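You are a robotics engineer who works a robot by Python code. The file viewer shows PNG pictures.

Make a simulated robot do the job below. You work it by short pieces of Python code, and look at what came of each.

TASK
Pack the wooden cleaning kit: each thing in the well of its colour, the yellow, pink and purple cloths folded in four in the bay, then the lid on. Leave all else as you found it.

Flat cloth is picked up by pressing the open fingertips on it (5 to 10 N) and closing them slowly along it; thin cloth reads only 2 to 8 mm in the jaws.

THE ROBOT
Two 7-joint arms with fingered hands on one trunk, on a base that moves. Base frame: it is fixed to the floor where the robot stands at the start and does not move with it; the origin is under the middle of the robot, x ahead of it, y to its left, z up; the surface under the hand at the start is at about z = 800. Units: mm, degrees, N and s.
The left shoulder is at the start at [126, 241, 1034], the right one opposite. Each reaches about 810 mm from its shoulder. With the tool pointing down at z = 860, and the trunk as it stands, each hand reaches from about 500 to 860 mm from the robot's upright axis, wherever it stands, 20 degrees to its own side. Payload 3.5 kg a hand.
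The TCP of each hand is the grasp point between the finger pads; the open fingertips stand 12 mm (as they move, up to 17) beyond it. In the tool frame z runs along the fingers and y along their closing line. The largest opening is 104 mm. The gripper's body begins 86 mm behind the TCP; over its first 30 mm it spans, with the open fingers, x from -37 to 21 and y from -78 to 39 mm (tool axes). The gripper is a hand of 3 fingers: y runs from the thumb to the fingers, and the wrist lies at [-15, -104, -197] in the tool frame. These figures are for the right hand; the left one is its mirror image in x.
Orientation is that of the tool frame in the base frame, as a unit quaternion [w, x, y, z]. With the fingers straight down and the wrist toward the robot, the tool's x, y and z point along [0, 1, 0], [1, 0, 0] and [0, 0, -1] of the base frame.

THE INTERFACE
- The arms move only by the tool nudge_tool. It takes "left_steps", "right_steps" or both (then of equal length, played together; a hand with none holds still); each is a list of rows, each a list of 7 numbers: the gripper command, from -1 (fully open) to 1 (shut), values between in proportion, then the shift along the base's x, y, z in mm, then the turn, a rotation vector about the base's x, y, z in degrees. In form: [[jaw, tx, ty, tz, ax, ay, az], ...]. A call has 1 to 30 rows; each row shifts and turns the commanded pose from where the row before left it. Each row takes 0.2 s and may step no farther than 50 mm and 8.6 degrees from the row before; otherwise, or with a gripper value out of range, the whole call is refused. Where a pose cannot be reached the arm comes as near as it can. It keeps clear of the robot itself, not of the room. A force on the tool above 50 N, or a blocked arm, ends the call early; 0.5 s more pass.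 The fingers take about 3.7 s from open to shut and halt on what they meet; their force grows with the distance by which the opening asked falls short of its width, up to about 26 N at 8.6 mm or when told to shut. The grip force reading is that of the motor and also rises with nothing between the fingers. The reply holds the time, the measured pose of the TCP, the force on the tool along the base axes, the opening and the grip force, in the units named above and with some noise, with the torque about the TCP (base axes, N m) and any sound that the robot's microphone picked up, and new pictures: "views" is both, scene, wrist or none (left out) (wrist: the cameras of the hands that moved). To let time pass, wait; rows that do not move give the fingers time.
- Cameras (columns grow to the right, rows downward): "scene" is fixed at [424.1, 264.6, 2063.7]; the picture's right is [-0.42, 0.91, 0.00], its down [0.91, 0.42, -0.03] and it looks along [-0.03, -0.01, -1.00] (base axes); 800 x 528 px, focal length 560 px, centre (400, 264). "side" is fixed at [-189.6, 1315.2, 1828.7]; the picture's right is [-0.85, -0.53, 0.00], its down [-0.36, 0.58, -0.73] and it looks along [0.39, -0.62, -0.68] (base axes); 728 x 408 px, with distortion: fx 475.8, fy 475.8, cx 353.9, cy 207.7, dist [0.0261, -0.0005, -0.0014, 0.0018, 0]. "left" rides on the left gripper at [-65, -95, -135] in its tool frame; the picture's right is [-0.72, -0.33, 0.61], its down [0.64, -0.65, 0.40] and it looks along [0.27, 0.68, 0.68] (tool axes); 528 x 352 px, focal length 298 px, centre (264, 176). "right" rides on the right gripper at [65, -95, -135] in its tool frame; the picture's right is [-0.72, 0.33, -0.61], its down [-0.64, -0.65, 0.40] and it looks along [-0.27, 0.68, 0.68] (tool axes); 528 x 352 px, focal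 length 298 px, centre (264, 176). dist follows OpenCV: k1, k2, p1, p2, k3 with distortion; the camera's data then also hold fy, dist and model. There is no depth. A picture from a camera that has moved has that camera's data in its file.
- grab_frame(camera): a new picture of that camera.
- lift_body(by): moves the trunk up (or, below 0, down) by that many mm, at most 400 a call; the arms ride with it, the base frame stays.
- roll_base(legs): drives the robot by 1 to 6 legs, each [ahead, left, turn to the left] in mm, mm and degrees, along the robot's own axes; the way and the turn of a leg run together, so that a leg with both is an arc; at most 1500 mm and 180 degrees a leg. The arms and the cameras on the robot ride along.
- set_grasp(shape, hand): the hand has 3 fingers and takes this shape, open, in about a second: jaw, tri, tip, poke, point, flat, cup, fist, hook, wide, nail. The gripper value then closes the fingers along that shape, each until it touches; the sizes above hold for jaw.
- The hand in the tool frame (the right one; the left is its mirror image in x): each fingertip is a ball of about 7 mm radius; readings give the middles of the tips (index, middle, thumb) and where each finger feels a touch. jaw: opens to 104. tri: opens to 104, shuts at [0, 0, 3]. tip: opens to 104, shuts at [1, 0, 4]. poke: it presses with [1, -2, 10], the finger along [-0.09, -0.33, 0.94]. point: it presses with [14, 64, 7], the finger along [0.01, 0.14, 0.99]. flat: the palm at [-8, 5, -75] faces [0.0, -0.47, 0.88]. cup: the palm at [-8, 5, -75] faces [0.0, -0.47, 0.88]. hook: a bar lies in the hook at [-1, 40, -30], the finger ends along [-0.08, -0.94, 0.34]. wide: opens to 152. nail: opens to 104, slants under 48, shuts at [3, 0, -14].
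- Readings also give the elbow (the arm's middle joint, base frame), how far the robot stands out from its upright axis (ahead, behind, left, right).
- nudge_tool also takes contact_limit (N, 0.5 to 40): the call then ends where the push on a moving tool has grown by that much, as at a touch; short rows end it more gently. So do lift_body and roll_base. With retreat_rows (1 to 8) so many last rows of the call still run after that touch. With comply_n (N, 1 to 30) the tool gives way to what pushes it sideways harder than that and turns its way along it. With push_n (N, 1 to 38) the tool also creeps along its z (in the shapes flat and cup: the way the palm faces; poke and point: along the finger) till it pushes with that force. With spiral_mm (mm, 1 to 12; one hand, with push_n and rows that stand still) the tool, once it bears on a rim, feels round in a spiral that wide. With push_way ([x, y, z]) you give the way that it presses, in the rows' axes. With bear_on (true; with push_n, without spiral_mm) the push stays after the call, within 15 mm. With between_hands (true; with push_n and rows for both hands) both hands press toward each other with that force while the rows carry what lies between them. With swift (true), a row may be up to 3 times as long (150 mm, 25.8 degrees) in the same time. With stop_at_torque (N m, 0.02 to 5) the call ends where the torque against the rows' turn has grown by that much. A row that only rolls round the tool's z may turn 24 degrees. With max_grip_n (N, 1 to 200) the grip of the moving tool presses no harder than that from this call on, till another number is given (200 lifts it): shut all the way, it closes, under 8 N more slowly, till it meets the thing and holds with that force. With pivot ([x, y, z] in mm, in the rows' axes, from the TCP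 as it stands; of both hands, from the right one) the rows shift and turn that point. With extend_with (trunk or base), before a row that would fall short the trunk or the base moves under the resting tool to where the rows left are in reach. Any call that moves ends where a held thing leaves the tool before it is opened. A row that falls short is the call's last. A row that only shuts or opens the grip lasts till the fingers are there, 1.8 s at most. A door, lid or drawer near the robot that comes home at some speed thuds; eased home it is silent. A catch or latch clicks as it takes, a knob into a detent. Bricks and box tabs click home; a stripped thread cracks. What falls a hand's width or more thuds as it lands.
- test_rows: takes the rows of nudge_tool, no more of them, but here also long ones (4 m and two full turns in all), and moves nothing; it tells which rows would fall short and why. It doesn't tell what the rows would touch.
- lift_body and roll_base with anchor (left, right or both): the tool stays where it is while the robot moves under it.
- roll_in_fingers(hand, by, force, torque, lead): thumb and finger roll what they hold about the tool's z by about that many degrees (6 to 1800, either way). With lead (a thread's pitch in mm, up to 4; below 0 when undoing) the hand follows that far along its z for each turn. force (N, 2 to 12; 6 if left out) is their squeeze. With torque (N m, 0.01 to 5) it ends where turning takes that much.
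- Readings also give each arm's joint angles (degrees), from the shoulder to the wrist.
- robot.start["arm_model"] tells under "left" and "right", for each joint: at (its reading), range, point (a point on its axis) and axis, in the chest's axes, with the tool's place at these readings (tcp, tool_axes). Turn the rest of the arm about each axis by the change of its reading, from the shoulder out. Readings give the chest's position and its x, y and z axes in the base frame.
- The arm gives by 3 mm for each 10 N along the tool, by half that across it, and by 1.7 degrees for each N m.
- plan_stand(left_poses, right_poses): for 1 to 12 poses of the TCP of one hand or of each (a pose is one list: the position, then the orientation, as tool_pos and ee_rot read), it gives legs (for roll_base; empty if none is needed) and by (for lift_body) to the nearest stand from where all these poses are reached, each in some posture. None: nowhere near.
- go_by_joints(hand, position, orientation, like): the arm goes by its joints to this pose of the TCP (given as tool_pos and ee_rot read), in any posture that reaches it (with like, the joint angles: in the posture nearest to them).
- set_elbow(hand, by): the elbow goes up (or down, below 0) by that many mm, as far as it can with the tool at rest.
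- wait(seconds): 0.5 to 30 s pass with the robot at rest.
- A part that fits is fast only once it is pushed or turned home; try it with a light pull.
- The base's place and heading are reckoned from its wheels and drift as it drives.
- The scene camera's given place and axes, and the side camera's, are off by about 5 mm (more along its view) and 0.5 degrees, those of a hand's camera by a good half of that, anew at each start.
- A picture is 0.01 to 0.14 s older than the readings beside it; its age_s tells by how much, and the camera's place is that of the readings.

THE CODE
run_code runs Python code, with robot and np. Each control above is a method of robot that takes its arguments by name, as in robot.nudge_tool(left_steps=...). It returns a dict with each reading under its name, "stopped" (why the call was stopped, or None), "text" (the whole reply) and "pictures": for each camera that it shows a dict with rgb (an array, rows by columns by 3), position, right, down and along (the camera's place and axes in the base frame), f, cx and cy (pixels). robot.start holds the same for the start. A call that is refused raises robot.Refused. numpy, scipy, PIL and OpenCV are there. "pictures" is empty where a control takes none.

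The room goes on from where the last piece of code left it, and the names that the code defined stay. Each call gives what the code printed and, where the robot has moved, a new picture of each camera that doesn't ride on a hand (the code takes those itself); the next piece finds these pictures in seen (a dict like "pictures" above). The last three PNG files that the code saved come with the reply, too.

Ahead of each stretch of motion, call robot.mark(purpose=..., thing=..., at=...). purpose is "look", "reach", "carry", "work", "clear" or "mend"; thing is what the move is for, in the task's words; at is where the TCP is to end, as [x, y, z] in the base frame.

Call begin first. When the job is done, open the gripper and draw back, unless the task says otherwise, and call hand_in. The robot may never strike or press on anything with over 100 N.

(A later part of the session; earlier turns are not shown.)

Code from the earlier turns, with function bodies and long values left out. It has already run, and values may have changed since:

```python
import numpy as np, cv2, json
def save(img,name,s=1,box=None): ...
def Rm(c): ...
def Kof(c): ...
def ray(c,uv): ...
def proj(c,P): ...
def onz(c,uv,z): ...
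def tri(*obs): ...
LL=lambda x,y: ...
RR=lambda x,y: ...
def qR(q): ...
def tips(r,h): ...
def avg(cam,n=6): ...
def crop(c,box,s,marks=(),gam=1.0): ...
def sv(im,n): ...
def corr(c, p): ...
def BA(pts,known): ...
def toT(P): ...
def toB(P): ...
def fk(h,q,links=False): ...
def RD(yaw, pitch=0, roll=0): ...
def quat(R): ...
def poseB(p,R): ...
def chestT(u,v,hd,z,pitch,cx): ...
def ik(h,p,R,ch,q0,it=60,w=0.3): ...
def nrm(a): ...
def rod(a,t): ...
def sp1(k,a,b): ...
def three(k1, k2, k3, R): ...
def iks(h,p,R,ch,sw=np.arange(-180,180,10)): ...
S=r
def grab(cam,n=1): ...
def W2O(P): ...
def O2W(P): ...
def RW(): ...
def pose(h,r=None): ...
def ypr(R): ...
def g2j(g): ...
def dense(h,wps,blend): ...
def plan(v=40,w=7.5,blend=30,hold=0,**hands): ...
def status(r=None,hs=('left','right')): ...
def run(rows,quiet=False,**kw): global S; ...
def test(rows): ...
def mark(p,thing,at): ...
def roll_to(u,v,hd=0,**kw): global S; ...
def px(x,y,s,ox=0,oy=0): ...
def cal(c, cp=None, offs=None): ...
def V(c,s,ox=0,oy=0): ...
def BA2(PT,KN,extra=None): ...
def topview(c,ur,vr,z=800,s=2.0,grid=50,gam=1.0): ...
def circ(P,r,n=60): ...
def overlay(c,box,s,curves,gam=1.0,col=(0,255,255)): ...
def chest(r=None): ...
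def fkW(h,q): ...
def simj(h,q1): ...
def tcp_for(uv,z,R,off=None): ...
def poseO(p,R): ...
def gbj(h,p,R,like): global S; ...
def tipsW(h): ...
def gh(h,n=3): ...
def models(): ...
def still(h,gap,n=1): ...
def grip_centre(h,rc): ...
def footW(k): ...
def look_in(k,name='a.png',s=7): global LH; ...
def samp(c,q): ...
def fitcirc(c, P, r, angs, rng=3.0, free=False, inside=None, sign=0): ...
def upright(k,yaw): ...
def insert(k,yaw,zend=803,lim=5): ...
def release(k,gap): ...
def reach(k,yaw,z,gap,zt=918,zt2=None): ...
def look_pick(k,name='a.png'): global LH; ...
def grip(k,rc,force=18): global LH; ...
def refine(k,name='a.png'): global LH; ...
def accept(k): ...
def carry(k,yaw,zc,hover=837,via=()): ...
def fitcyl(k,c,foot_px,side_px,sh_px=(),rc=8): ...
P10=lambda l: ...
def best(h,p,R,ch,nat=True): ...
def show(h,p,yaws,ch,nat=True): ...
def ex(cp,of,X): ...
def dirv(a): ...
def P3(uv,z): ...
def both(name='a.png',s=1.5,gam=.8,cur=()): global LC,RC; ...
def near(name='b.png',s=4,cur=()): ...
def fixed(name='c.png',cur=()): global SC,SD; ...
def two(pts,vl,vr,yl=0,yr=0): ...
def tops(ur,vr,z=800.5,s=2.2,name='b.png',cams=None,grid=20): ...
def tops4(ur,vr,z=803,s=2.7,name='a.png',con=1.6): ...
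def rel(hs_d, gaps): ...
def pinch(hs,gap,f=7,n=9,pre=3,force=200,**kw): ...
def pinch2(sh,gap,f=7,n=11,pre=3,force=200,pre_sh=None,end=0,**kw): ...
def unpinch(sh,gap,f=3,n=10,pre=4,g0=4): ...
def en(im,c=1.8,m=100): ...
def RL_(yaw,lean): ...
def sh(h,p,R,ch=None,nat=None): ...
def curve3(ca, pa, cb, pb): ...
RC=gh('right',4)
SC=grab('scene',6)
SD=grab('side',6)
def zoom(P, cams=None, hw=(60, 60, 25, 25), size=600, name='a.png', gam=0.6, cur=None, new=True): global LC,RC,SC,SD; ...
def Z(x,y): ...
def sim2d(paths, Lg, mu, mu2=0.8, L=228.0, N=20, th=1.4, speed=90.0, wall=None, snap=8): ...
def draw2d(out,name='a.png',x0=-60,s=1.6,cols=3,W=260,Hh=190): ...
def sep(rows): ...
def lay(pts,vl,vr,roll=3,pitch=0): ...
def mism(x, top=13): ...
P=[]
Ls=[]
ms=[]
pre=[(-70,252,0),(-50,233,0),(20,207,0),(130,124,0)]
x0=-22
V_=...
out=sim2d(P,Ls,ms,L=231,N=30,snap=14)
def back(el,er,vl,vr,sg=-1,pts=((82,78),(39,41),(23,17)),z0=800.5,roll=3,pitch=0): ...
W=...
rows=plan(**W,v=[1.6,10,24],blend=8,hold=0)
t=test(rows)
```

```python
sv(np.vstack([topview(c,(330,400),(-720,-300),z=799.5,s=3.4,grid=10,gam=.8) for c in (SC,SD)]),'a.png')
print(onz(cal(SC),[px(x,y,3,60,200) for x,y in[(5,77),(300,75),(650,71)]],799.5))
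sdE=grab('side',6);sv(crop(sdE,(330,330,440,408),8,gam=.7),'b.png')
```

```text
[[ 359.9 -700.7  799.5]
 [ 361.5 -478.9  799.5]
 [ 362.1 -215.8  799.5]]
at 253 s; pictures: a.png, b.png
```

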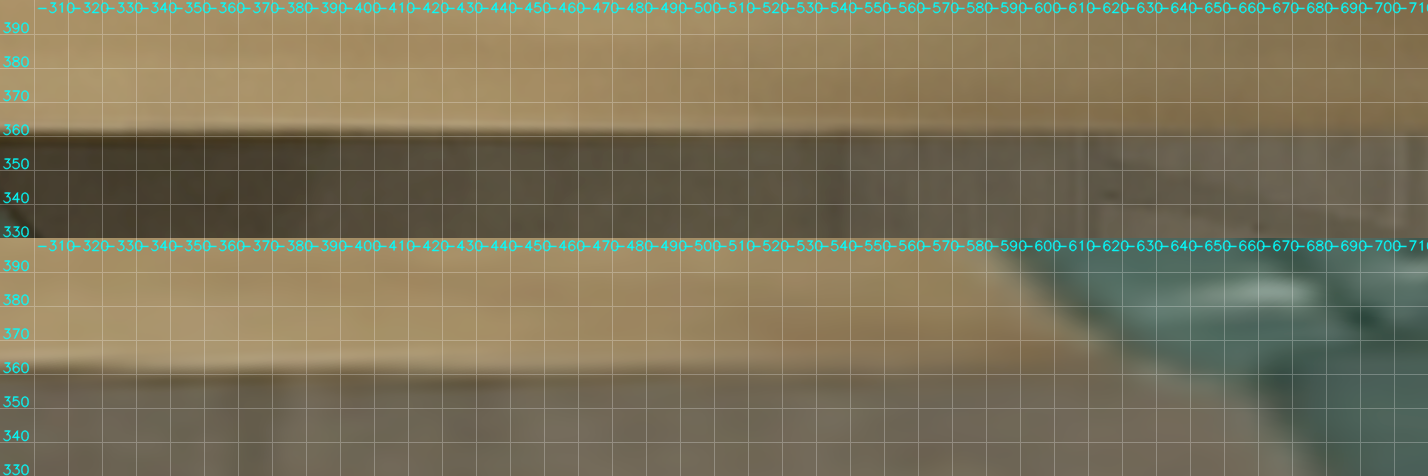

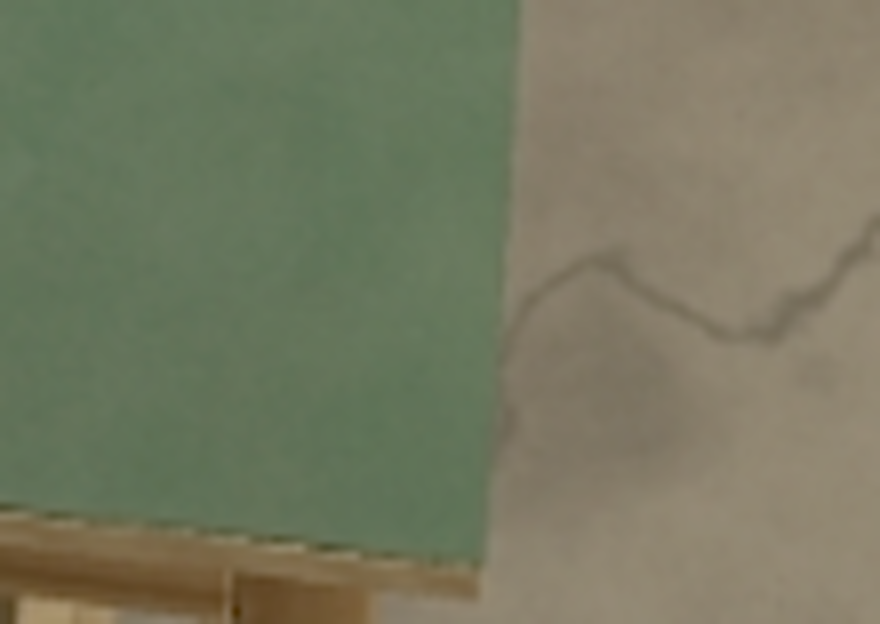

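```python
run(plan(right=[([580,-445,816],RD(86,.8),100)],v=14),quiet=True)
rows=plan(right=[([495,-562,816],RD(-2.5,.8),100),([451,-575,816],)],v=[16,11],w=7,blend=15,hold=1)
rows['right_steps']=[[g2j(100),0,0,0,0,0,0]]*3+rows['right_steps']
t=test(rows);print(len(rows['right_steps']),t)
if 'short' not in t:
    mark('carry','purple cloth',[451,-575,812]);run(rows,push_n=4)
both();SC=grab('scene',4);SD=grab('side',4);tops4((310,610),(-690,-460),name='b.png',con=1.3,z=802,s=2.2)
```

```text
22 every row is in reach
right fingertips at the last pose, as now bent (base frame): [[696.0, -298.0, 812.0], [704.0, -313.0, 812.0], [594.0, -347.0, 813.0]]
right [ 452.3 -574.5  812. ] ypr [-2.5  0.8  0.3] gap 99.7 grip 0.1 F [1.5 0.4 3.7] q [21, 62, -64, 124, 2, -61, 79] el [ 203. -806. 1106.]
  t 258.7 stopped: None ["right joints allow a turn about the tool's z of: [70.0, -50.0]"]
at 259 s; pictures: scene, side, a.png, b.png
```

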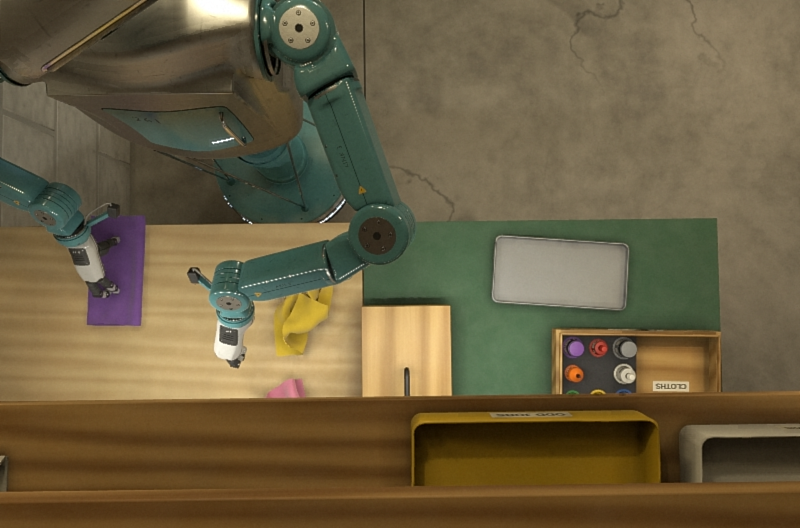

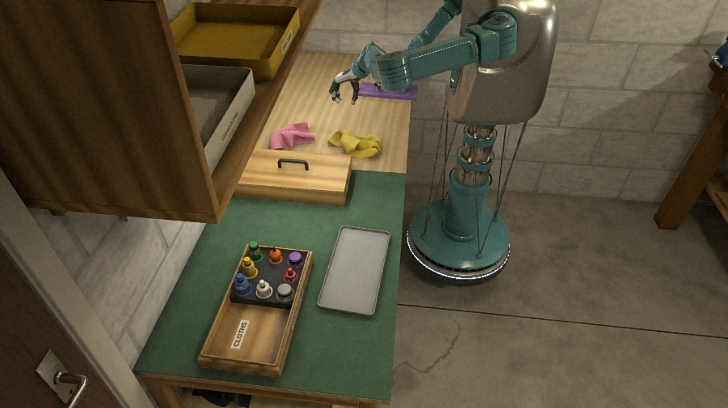

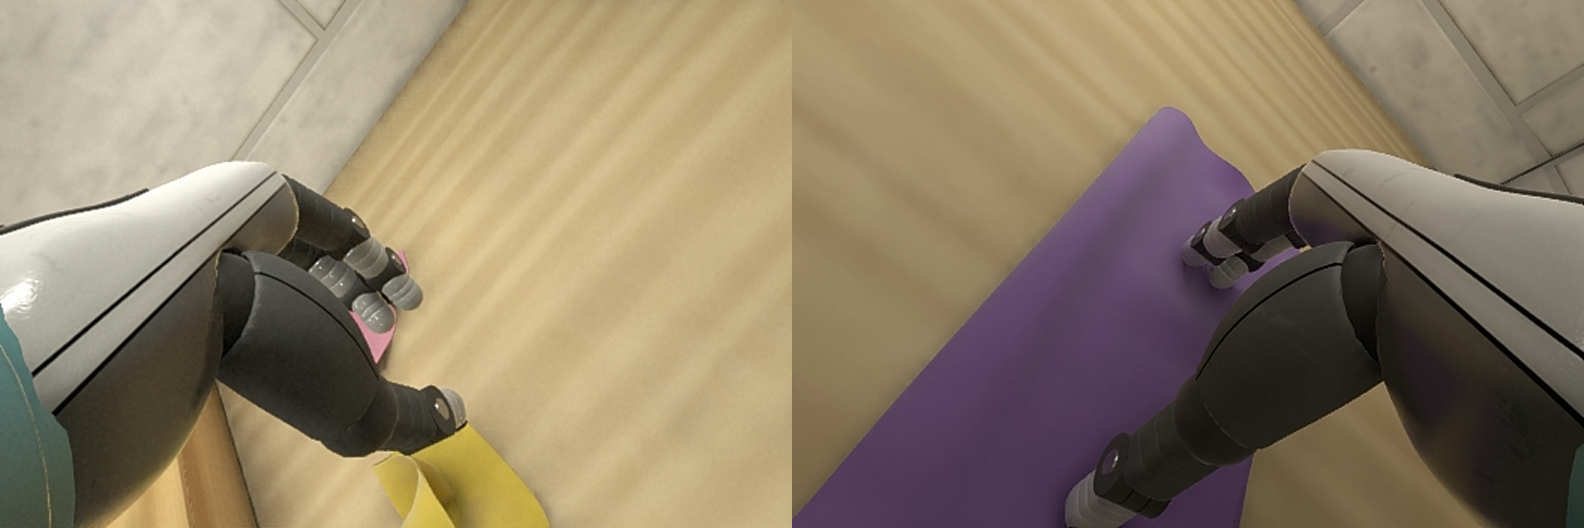

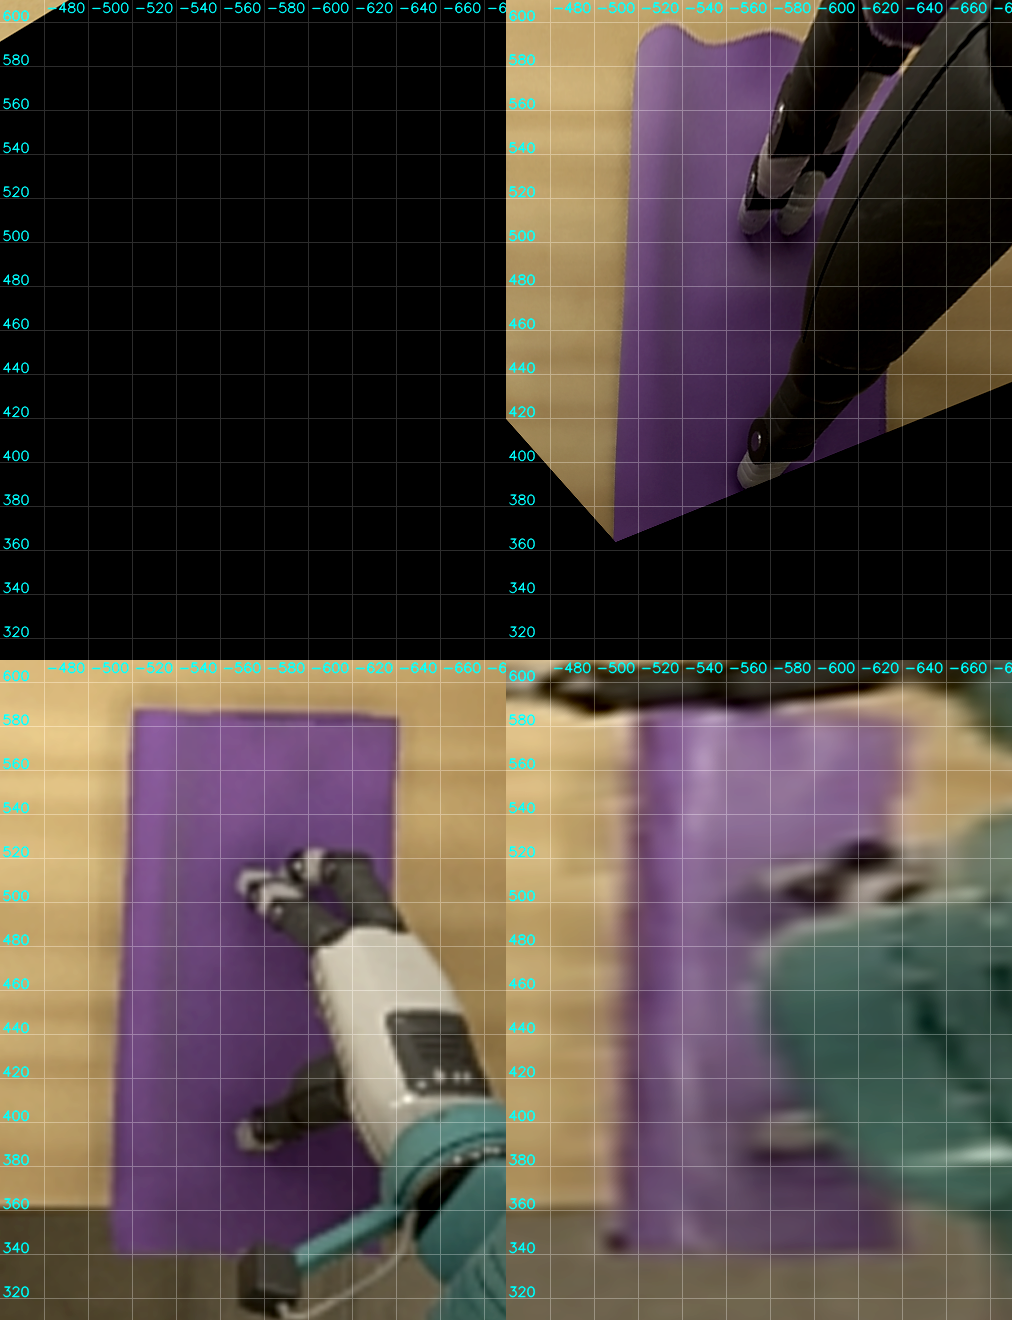

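```python
rows=plan(right=[([436,-576,850],RD(-1,8),34),([350,-578,856],RD(0,35)),([306,-578,815],RD(0,62))],v=[14,22,16],blend=20,hold=1)
t=test(rows);print(len(rows['right_steps']),t)
for p,pt in(([436,-576,850],8),([350,-578,856],35),([306,-578,815],62),([350,-578,800],68)):
    print(p,pt,[(int(o[0]),int(o[1]),o[2].round().tolist()) for o in iks('right',p,RD(0,pt),chest(),np.array([20,50,70])) if o[2][1]<100])
```

```text
13 every row is in reach
right fingertips at the last pose, as now bent (base frame): [[541.0, -373.0, 860.0], [548.0, -388.0, 861.0], [492.0, -401.0, 761.0]]
[436, -576, 850] 8 [(10, 20, [-23.0, 13.0, 2.0, 133.0, 7.0, -60.0, 8.0]), (10, 50, [-21.0, 39.0, -13.0, 133.0, -1.0, -58.0, 42.0]), (10, 70, [-11.0, 56.0, -30.0, 133.0, -6.0, -59.0, 64.0])]
[350, -578, 856] 35 [(1, 20, [-47.0, -21.0, 23.0, 128.0, 89.0, -31.0, -93.0]), (1, 20, [-47.0, -21.0, 23.0, 128.0, -91.0, 31.0, 87.0]), (12, 50, [-54.0, 4.0, 7.0, 128.0, 137.0, -4.0, -130.0]), (12, 50, [-54.0, 4.0, 7.0, 128.0, -43.0, 4.0, 50.0]), (11, 70, [-54.0, 21.0, -3.0, 128.0, -97.0, -16.0, 111.0]), (11, 70, [-54.0, 21.0, -3.0, 128.0, 83.0, 16.0, -69.0])]
[306, -578, 815] 62 []
[350, -578, 800] 68 [(5, 20, [-27.0, -17.0, 34.0, 78.0, 144.0, -73.0, -151.0]), (5, 20, [-27.0, -17.0, 34.0, 78.0, -36.0, 73.0, 29.0]), (22, 50, [-34.0, -1.0, 9.0, 78.0, -6.0, 66.0, 9.0]), (31, 70, [-34.0, 12.0, -7.0, 78.0, 15.0, 67.0, -5.0])]
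at 259 s; pictures: scene, side
```

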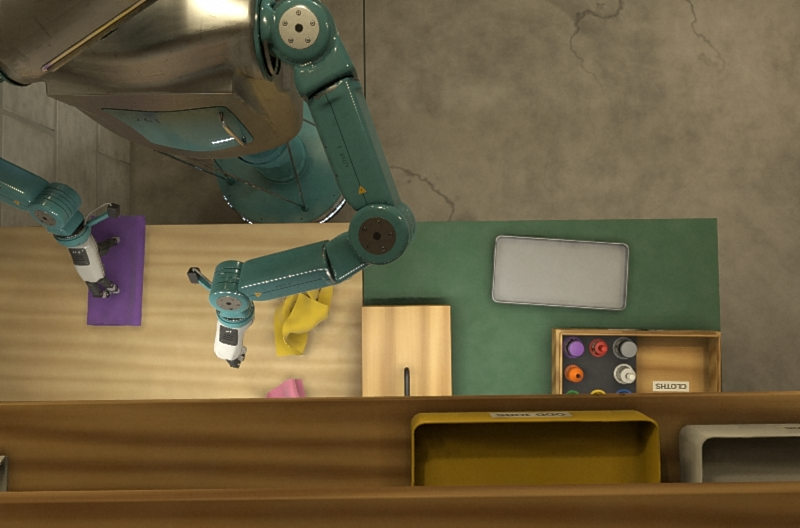

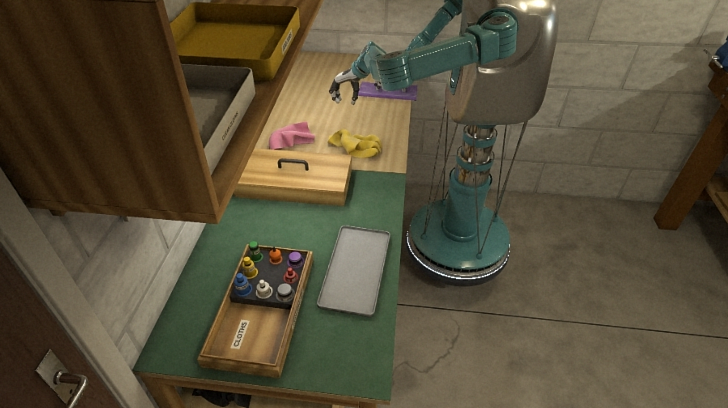

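```python
mark('carry','purple cloth',[445,-575,812]);run(rel({'right':[[-3.5,0,0]]*2},[100]*2),push_n=4,quiet=True)
rows=plan(right=[([438,-575,848],RD(-1,7),40),([362,-576,852],RD(0,32)),([322,-576,828],RD(0,54)),([322,-576,802],RD(0,64))],v=[12,20,14,12],w=6.5,blend=15,hold=2)
t=test(rows);print(len(rows['right_steps']),t)
if 'short' not in t:
    mark('reach','purple cloth end',[322,-576,802]);run(rows)
zoom([336,-570,798],hw=(130,130,40,40),size=600,cur=[[[361.5,-450,799.5],[361.5,-700,799.5]]])
```

```text
16 every row is in reach
right fingertips at the last pose, as now bent (base frame): [[553.0, -365.0, 848.0], [560.0, -380.0, 849.0], [508.0, -392.0, 747.0]]
right [ 320.8 -576.3  800.1] ypr [-0.2 63.9  0.3] gap 41.0 grip 0.0 F [2.3 0.5 2. ] q [-10, 44, -75, 83, -108, -96, 142] el [  89. -740. 1030.]
  t 263.0 stopped: None ['left_mean force: [0.47, 0.54, -0.19]', 'right_mean force: [1.94, 1.51, 1.92]', "right joints allow a turn about the tool's z of: [50.0, -110.0]"]
at 263 s; pictures: scene, side, a.png
```

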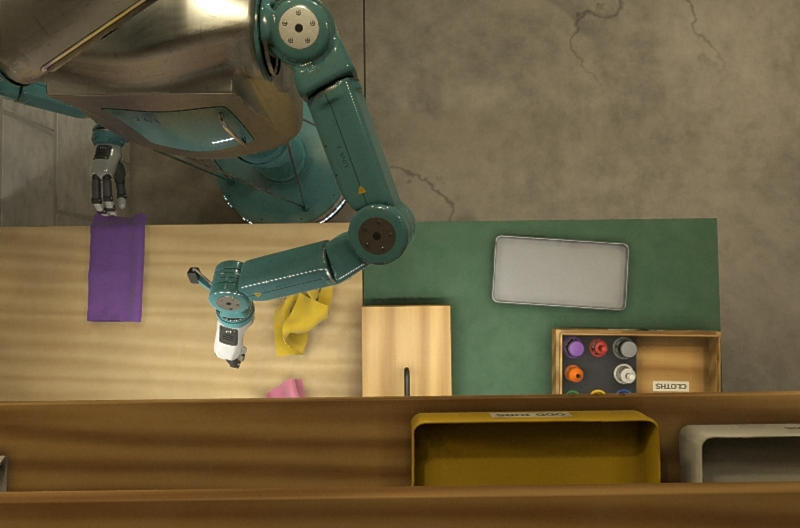

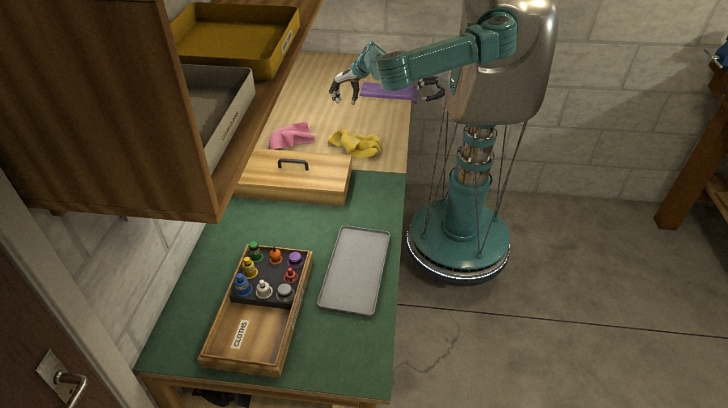

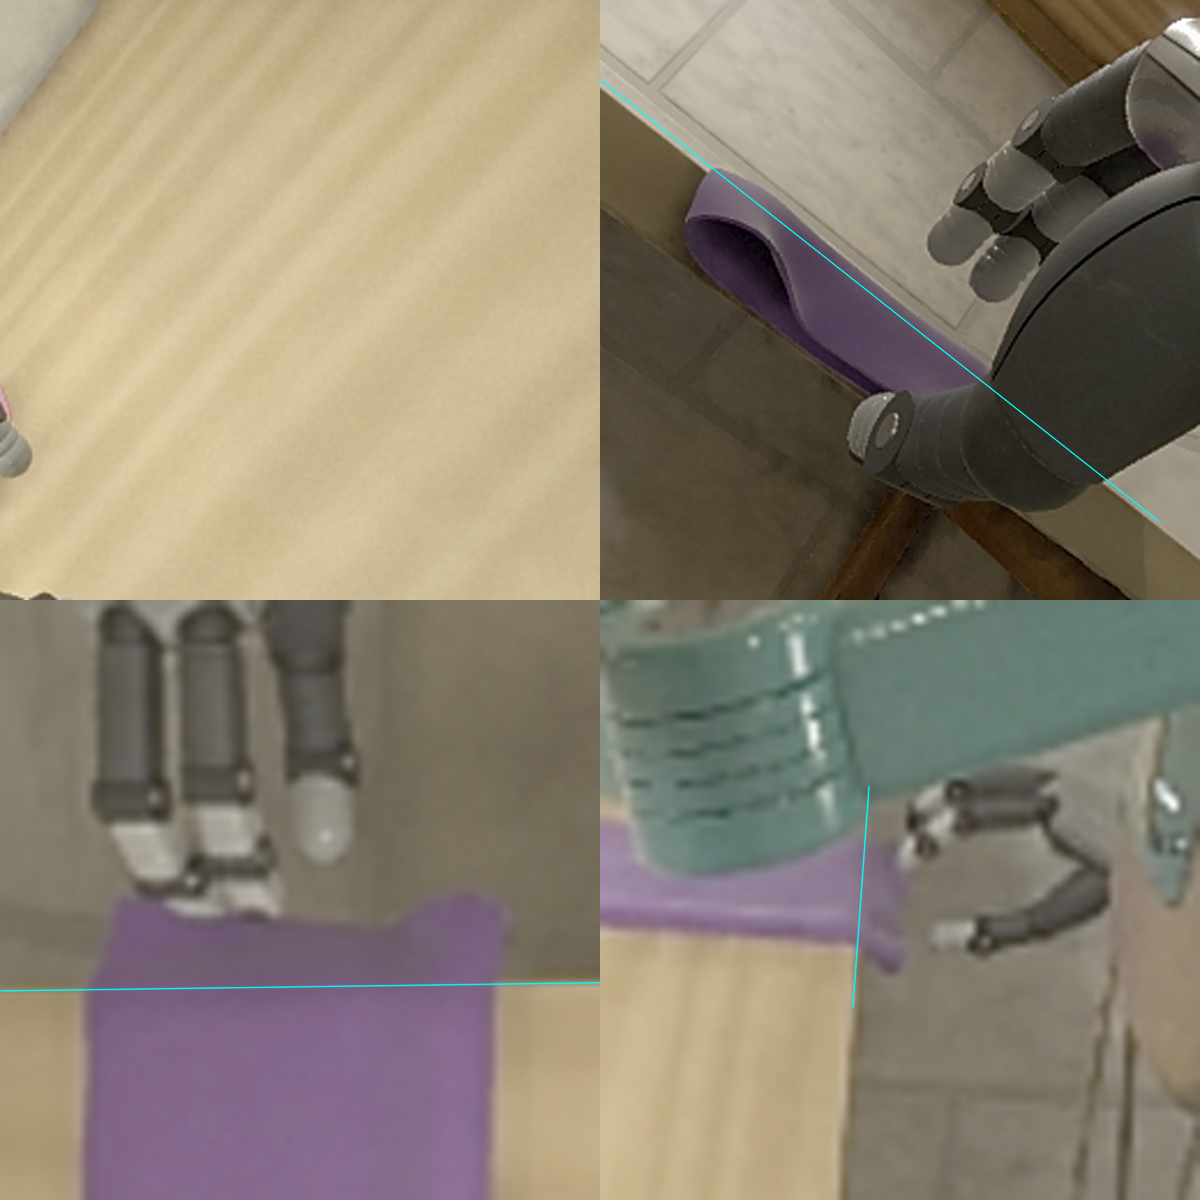

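```python
def onu(c,uv,u): d=ray(c,uv);return c['position']+d*(u-c['position'][0])/d[0]
print(cal(RC)['position'])
for nm,q in dict(low1=(720,290),low2=(800,345),low3=(865,392),top1=(810,335),top2=(880,388),looptop=(740,222),ext=(686,238),tb=(605,178),tb2=(1120,597)).items(): print(nm,[onu(*Z(*q),u).round(1).tolist() for u in(343,352,361.5)])
for q in[(400,927),(300,917),(120,900),(470,890),(507,910)]: print(q,[onz(Z(*q)[0],[Z(*q)[1]],z)[0].round(1).tolist() for z in(780,790)])
print(onz(cal(SC),[(115,321.5)],802))
RC=gh('right',8);sv(crop(RC,(125,150,285,300),7,gam=.45),'a.png')
```

```text
[ 160.7 -514.6  774.2]
low1 [[343.0, -531.1, 774.9], [352.0, -531.9, 775.0], [361.5, -532.8, 775.0]]
low2 [[343.0, -555.6, 775.7], [352.0, -557.7, 775.8], [361.5, -559.8, 775.9]]
low3 [[343.0, -577.5, 775.9], [352.0, -580.6, 776.0], [361.5, -583.8, 776.1]]
top1 [[343.0, -556.1, 779.1], [352.0, -558.2, 779.4], [361.5, -560.3, 779.7]]
top2 [[343.0, -580.3, 779.0], [352.0, -583.5, 779.2], [361.5, -586.9, 779.5]]
looptop [[343.0, -524.0, 790.9], [352.0, -524.5, 791.7], [361.5, -525.0, 792.6]]
ext [[343.0, -516.8, 780.0], [352.0, -516.9, 780.3], [361.5, -517.0, 780.6]]
tb [[343.0, -493.9, 779.9], [352.0, -492.9, 780.2], [361.5, -491.8, 780.5]]
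tb2 [[343.0, -683.1, 771.9], [352.0, -691.4, 771.8], [361.5, -700.1, 771.7]]
(400, 927) [341.5, 342.7]
(300, 917) [338.0, 339.2]
(120, 900) [332.0, 333.3]
(470, 890) [330.4, 331.7]
(507, 910) [336.7, 338.0]
[ 577.  -578.5  802. ]
at 263 s; pictures: a.png
```

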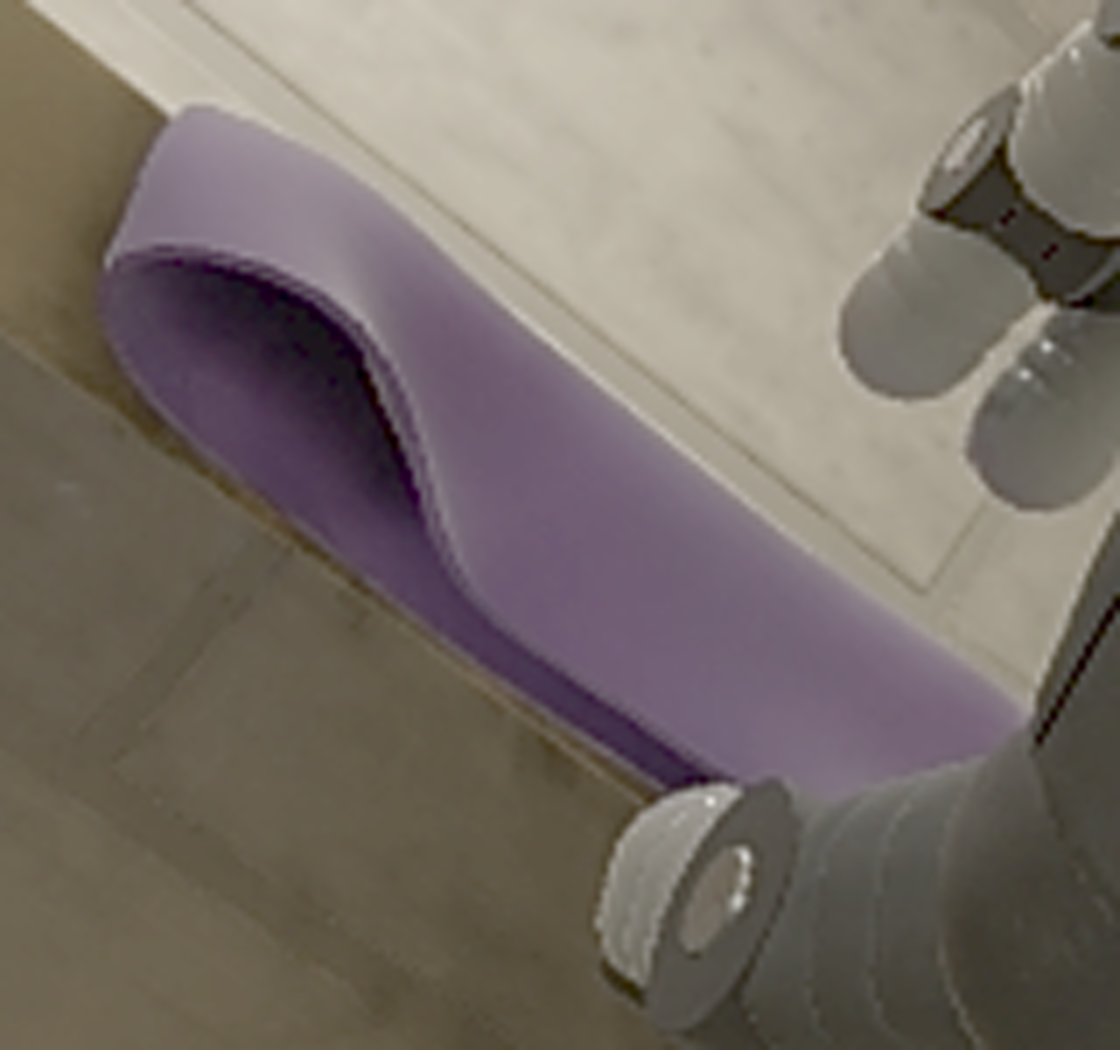

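```python
def bythumb(u,v,z,gap,pt=66):
    R=RD(0,pt);return (np.array([u,v,z])-R@[0,-(gap/2+8.3),3],R,gap)
rows=plan(right=[bythumb(325,-578,764.5,41),bythumb(351,-578,764.5,41),bythumb(350,-578,774,36),bythumb(343,-578,788,28),bythumb(345,-578,792,23),bythumb(351,-578,793,18)],v=[10,10,6,6,4,4],blend=3,hold=2)
t=test(rows);print(len(rows['right_steps']),t)
if 'short' not in t:
    mark('reach','purple cloth end',[355,-578,809]);run(rows)
print(tipsW('right'));zoom([336,-570,798],hw=(130,100,40,30),size=550,cur=[],gam=.5)
```

```text
13 every row is in reach
right fingertips at the last pose, as now bent (base frame): [[572.0, -357.0, 833.0], [580.0, -372.0, 833.0], [554.0, -372.0, 783.0]]
right [ 355.5 -578.   810.2] ypr [-0.3 65.7  0.4] gap 18.4 grip 0.0 F [2.3 0.2 2. ] q [-7, 44, -73, 85, -107, -93, 142] el [ 103. -743. 1030.]
  t 265.7 stopped: None ['left_mean force: [0.46, 0.5, -0.2]', 'right_mean force: [1.96, 1.12, 2.13]', "right joints allow a turn about the tool's z of: [50.0, -110.0]"]
[[ 364.7 -572.9  822.5]
 [ 366.  -589.2  823.6]
 [ 350.6 -578.2  795.6]]
at 266 s; pictures: scene, side, a.png
```

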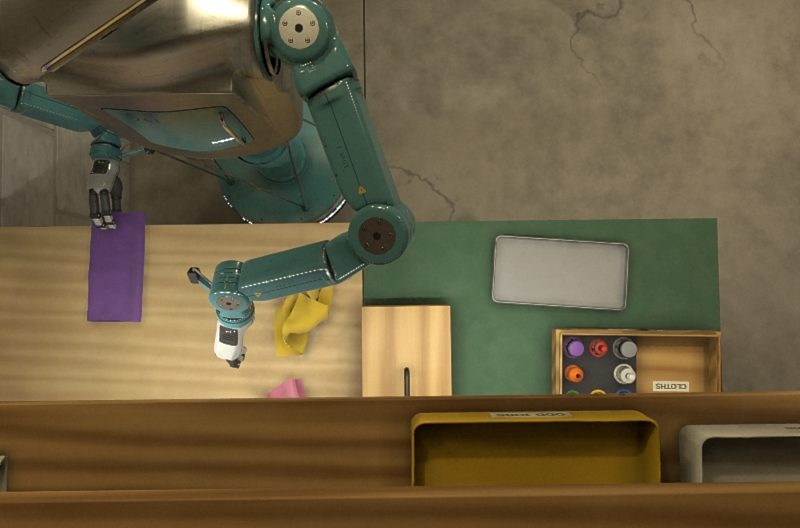

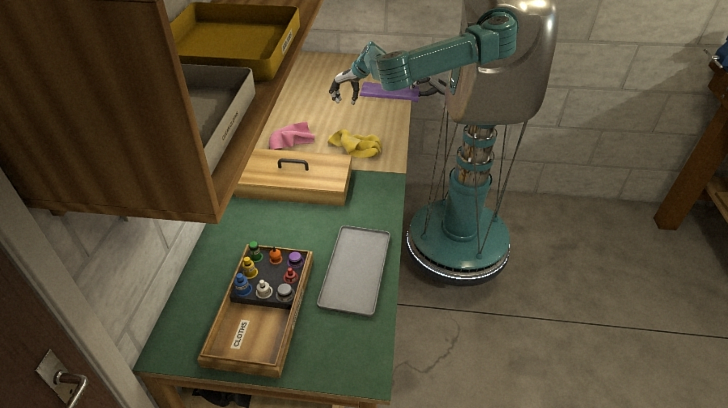

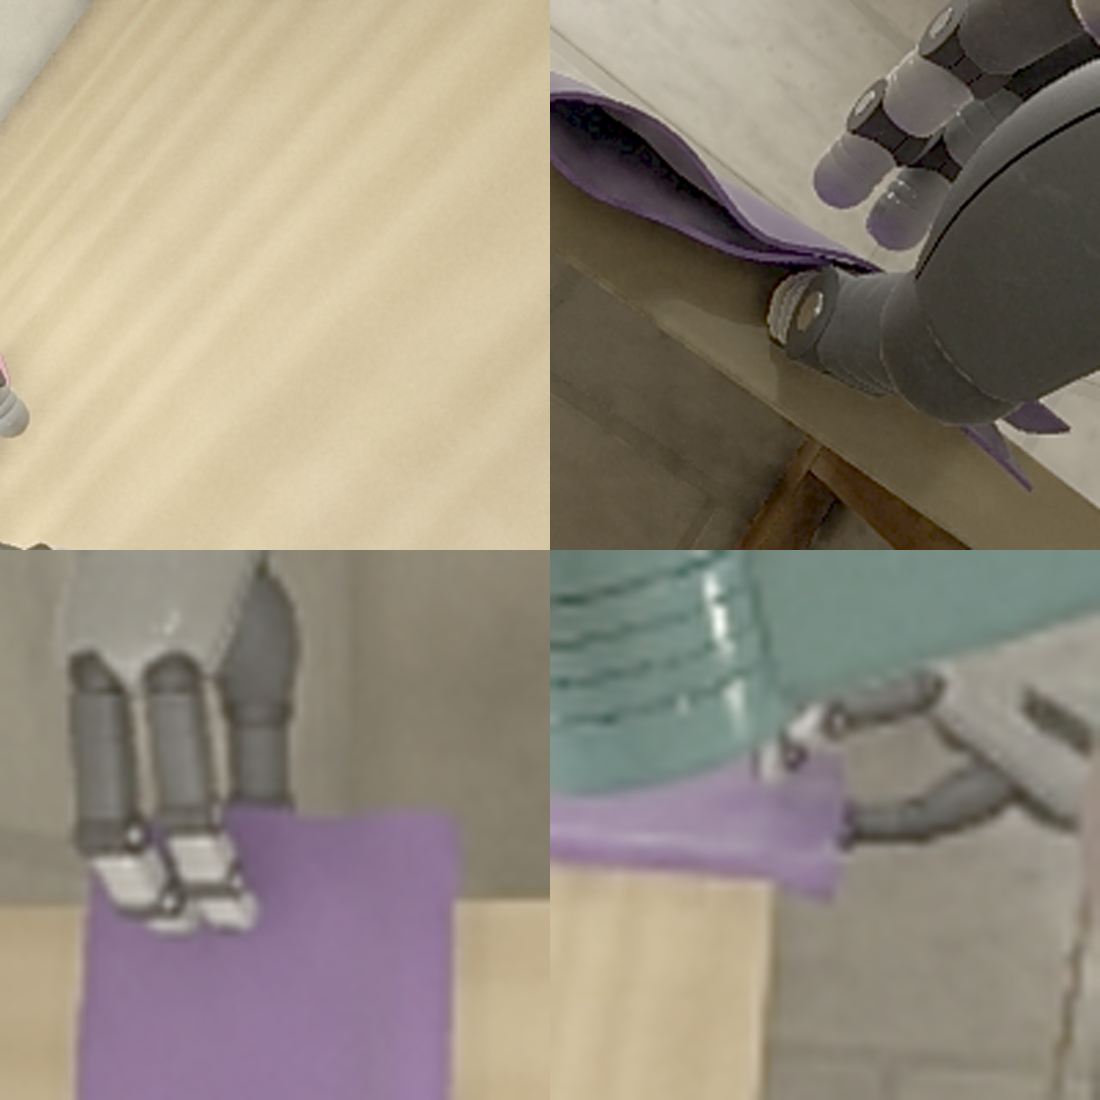

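```python
rows=plan(right=[([352.5,-578,807.5],RD(0,66),8)],v=3);rows['right_steps']+=[[1.,0,0,0,0,0,0]]*2
mark('work','purple cloth end',[352.5,-578,807.5]);run(rows,max_grip_n=18);print(S['right_fingertips'])
rows=plan(right=[([362,-577,830],RD(0,58)),([410,-570,880],RD(0,34)),([490,-545,970],RD(0,12)),([555,-500,1075],RD(0,5))],left=[([595,-255,935],),([585,-245,945],),([570,-230,960],),([560,-220,975],RD(-35))],v=[10,18,22,22],w=6.5,blend=25,hold=1)
t=test(rows);print(len(rows['right_steps']),t)
if 'short' not in t and S['right_finger_gap']>=0:
    mark('carry','purple cloth',[555,-500,1075]);run(rows)
both();fixed()
```

```text
right [ 353.1 -578.   808.8] ypr [ 0.8 66.4 -0.9] gap 0.0 grip 17.6 F [ 3.6 -0.3  7.2] q [-7, 44, -73, 83, -108, -94, 142] el [ 102. -741. 1028.]
  t 268.1 stopped: None ['left_mean force: [0.48, 0.49, -0.19]', 'right_mean force: [2.74, 1.52, 6.51]', "right joints allow a turn about the tool's z of: [50.0, -110.0]"]
[[6.2, 3.1, 4.1], [-11.5, 4.0, 4.6], [-0.2, -9.5, 3.2]]
21 right hand would fall short: row 11, 12, 13, 14, 16 (row 11: joint 4 at its end (1 is at the shoulder); short by 8.0 mm and 1.0 degrees; another posture of the arm reaches the last pose; with extend_with the robot looks for a place from which the rows are in reach)
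left fingertips at the last pose, as now bent (base frame): [[618.0, 32.0, 971.0], [621.0, 48.0, 971.0], [565.0, 47.0, 972.0]]
right fingertips at the last pose, as now bent (base frame): [[708.0, -206.0, 1069.0], [717.0, -222.0, 1068.0], [699.0, -217.0, 1069.0]]
at 268 s; pictures: scene, side, a.png, c.png
```

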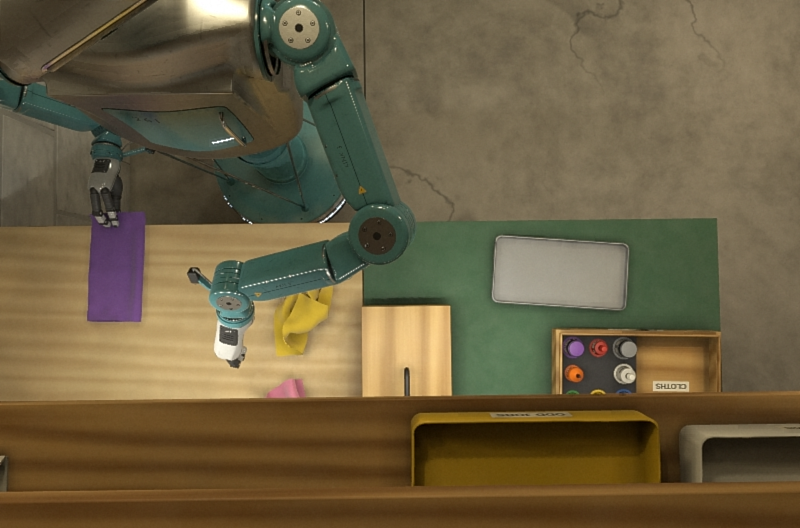

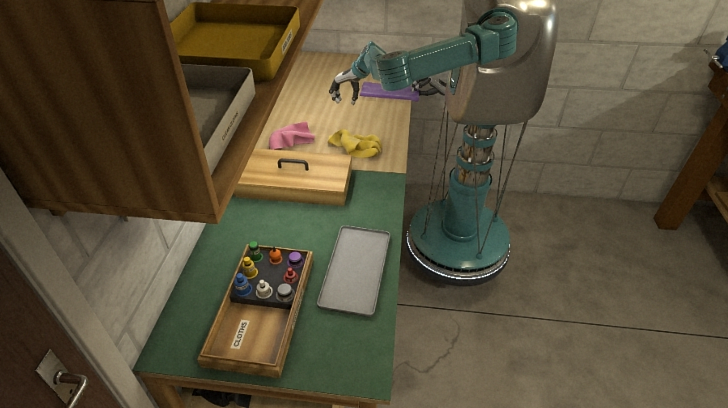

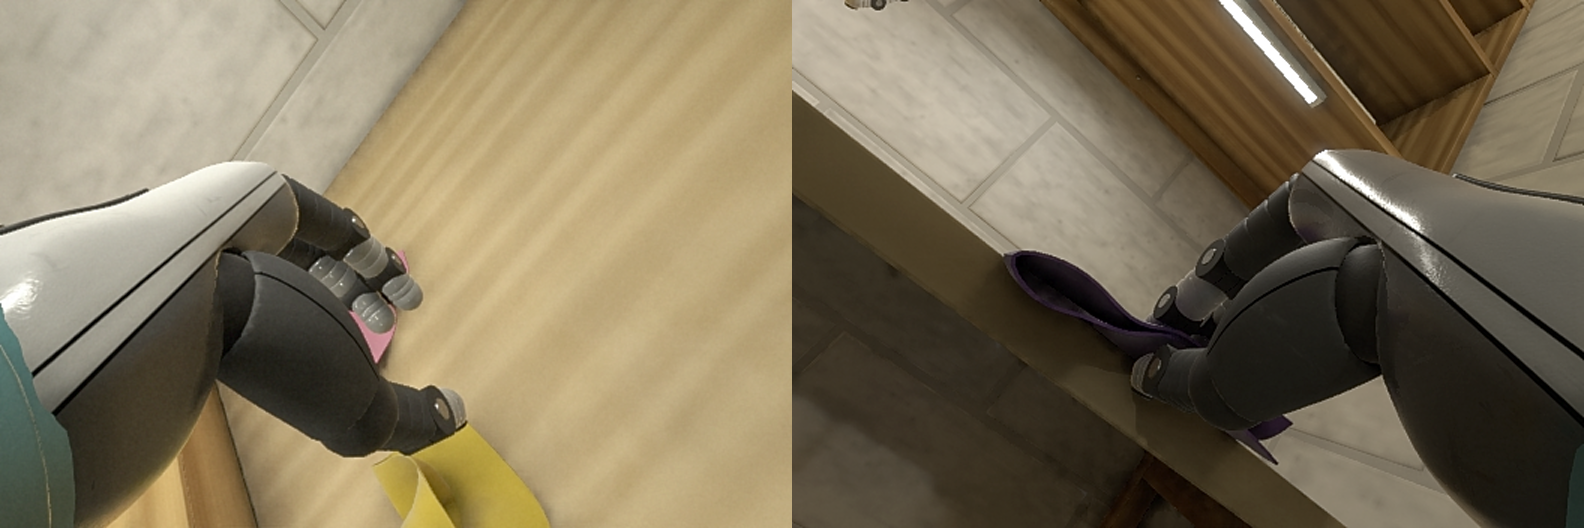

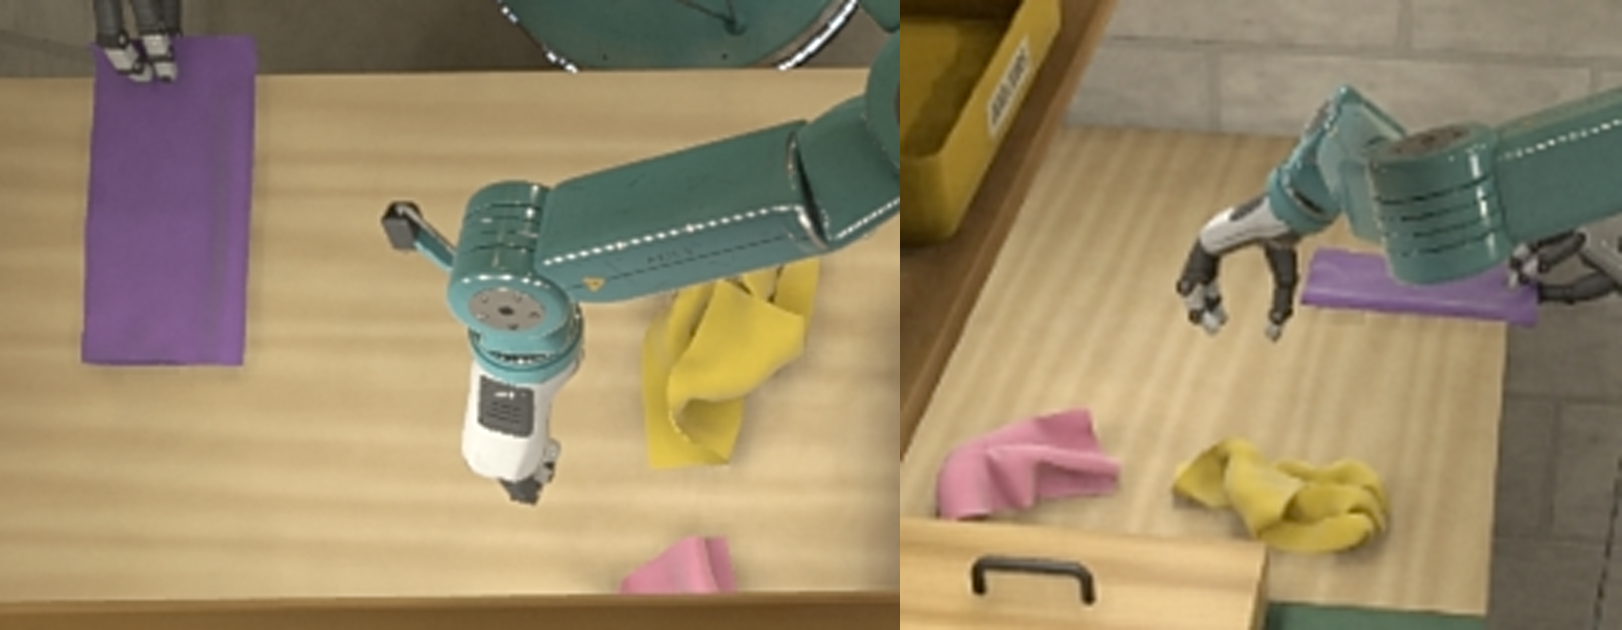

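```python
rows=plan(right=[([360,-578,828],RD(0,58)),([410,-572,868],RD(0,24)),([495,-545,945],RD(0,2)),([580,-480,1075],RD(0,0))],left=[([595,-255,935],),([585,-245,945],),([570,-230,960],),([560,-220,975],RD(-35))],v=[10,18,22,22],w=6.5,blend=25,hold=1)
t=test(rows);print(len(rows['right_steps']),t)
if 'short' not in t:
    mark('carry','purple cloth',[580,-480,1075]);run(rows)
both();fixed()
```

```text
23 every row is in reach
left fingertips at the last pose, as now bent (base frame): [[618.0, 32.0, 971.0], [621.0, 48.0, 971.0], [565.0, 47.0, 972.0]]
right fingertips at the last pose, as now bent (base frame): [[722.0, -178.0, 1069.0], [731.0, -194.0, 1068.0], [713.0, -189.0, 1070.0]]
right [ 579.2 -480.5 1072.9] ypr [-0.2 -0.4 -0.2] gap 0.0 grip 18.3 F [-0.3  0.3  0.3] q [63, 38, -49, 121, 41, -102, 58] el [ 367. -719. 1143.]
left [ 559.8 -220.2  974.8] ypr [-35.  -0.   0.] gap 37.8 grip 0.0 F [ 0.9  0.  -0.7] q [92, 41, -104, 115, 51, -50, 55] el [ 388.  106. 1243.]
  t 273.0 stopped: None ["left joints allow a turn about the tool's z of: [190.0, -140.0]", "right joints allow a turn about the tool's z of: [130.0, -210.0]"]
at 274 s; pictures: scene, side, a.png, c.png
```

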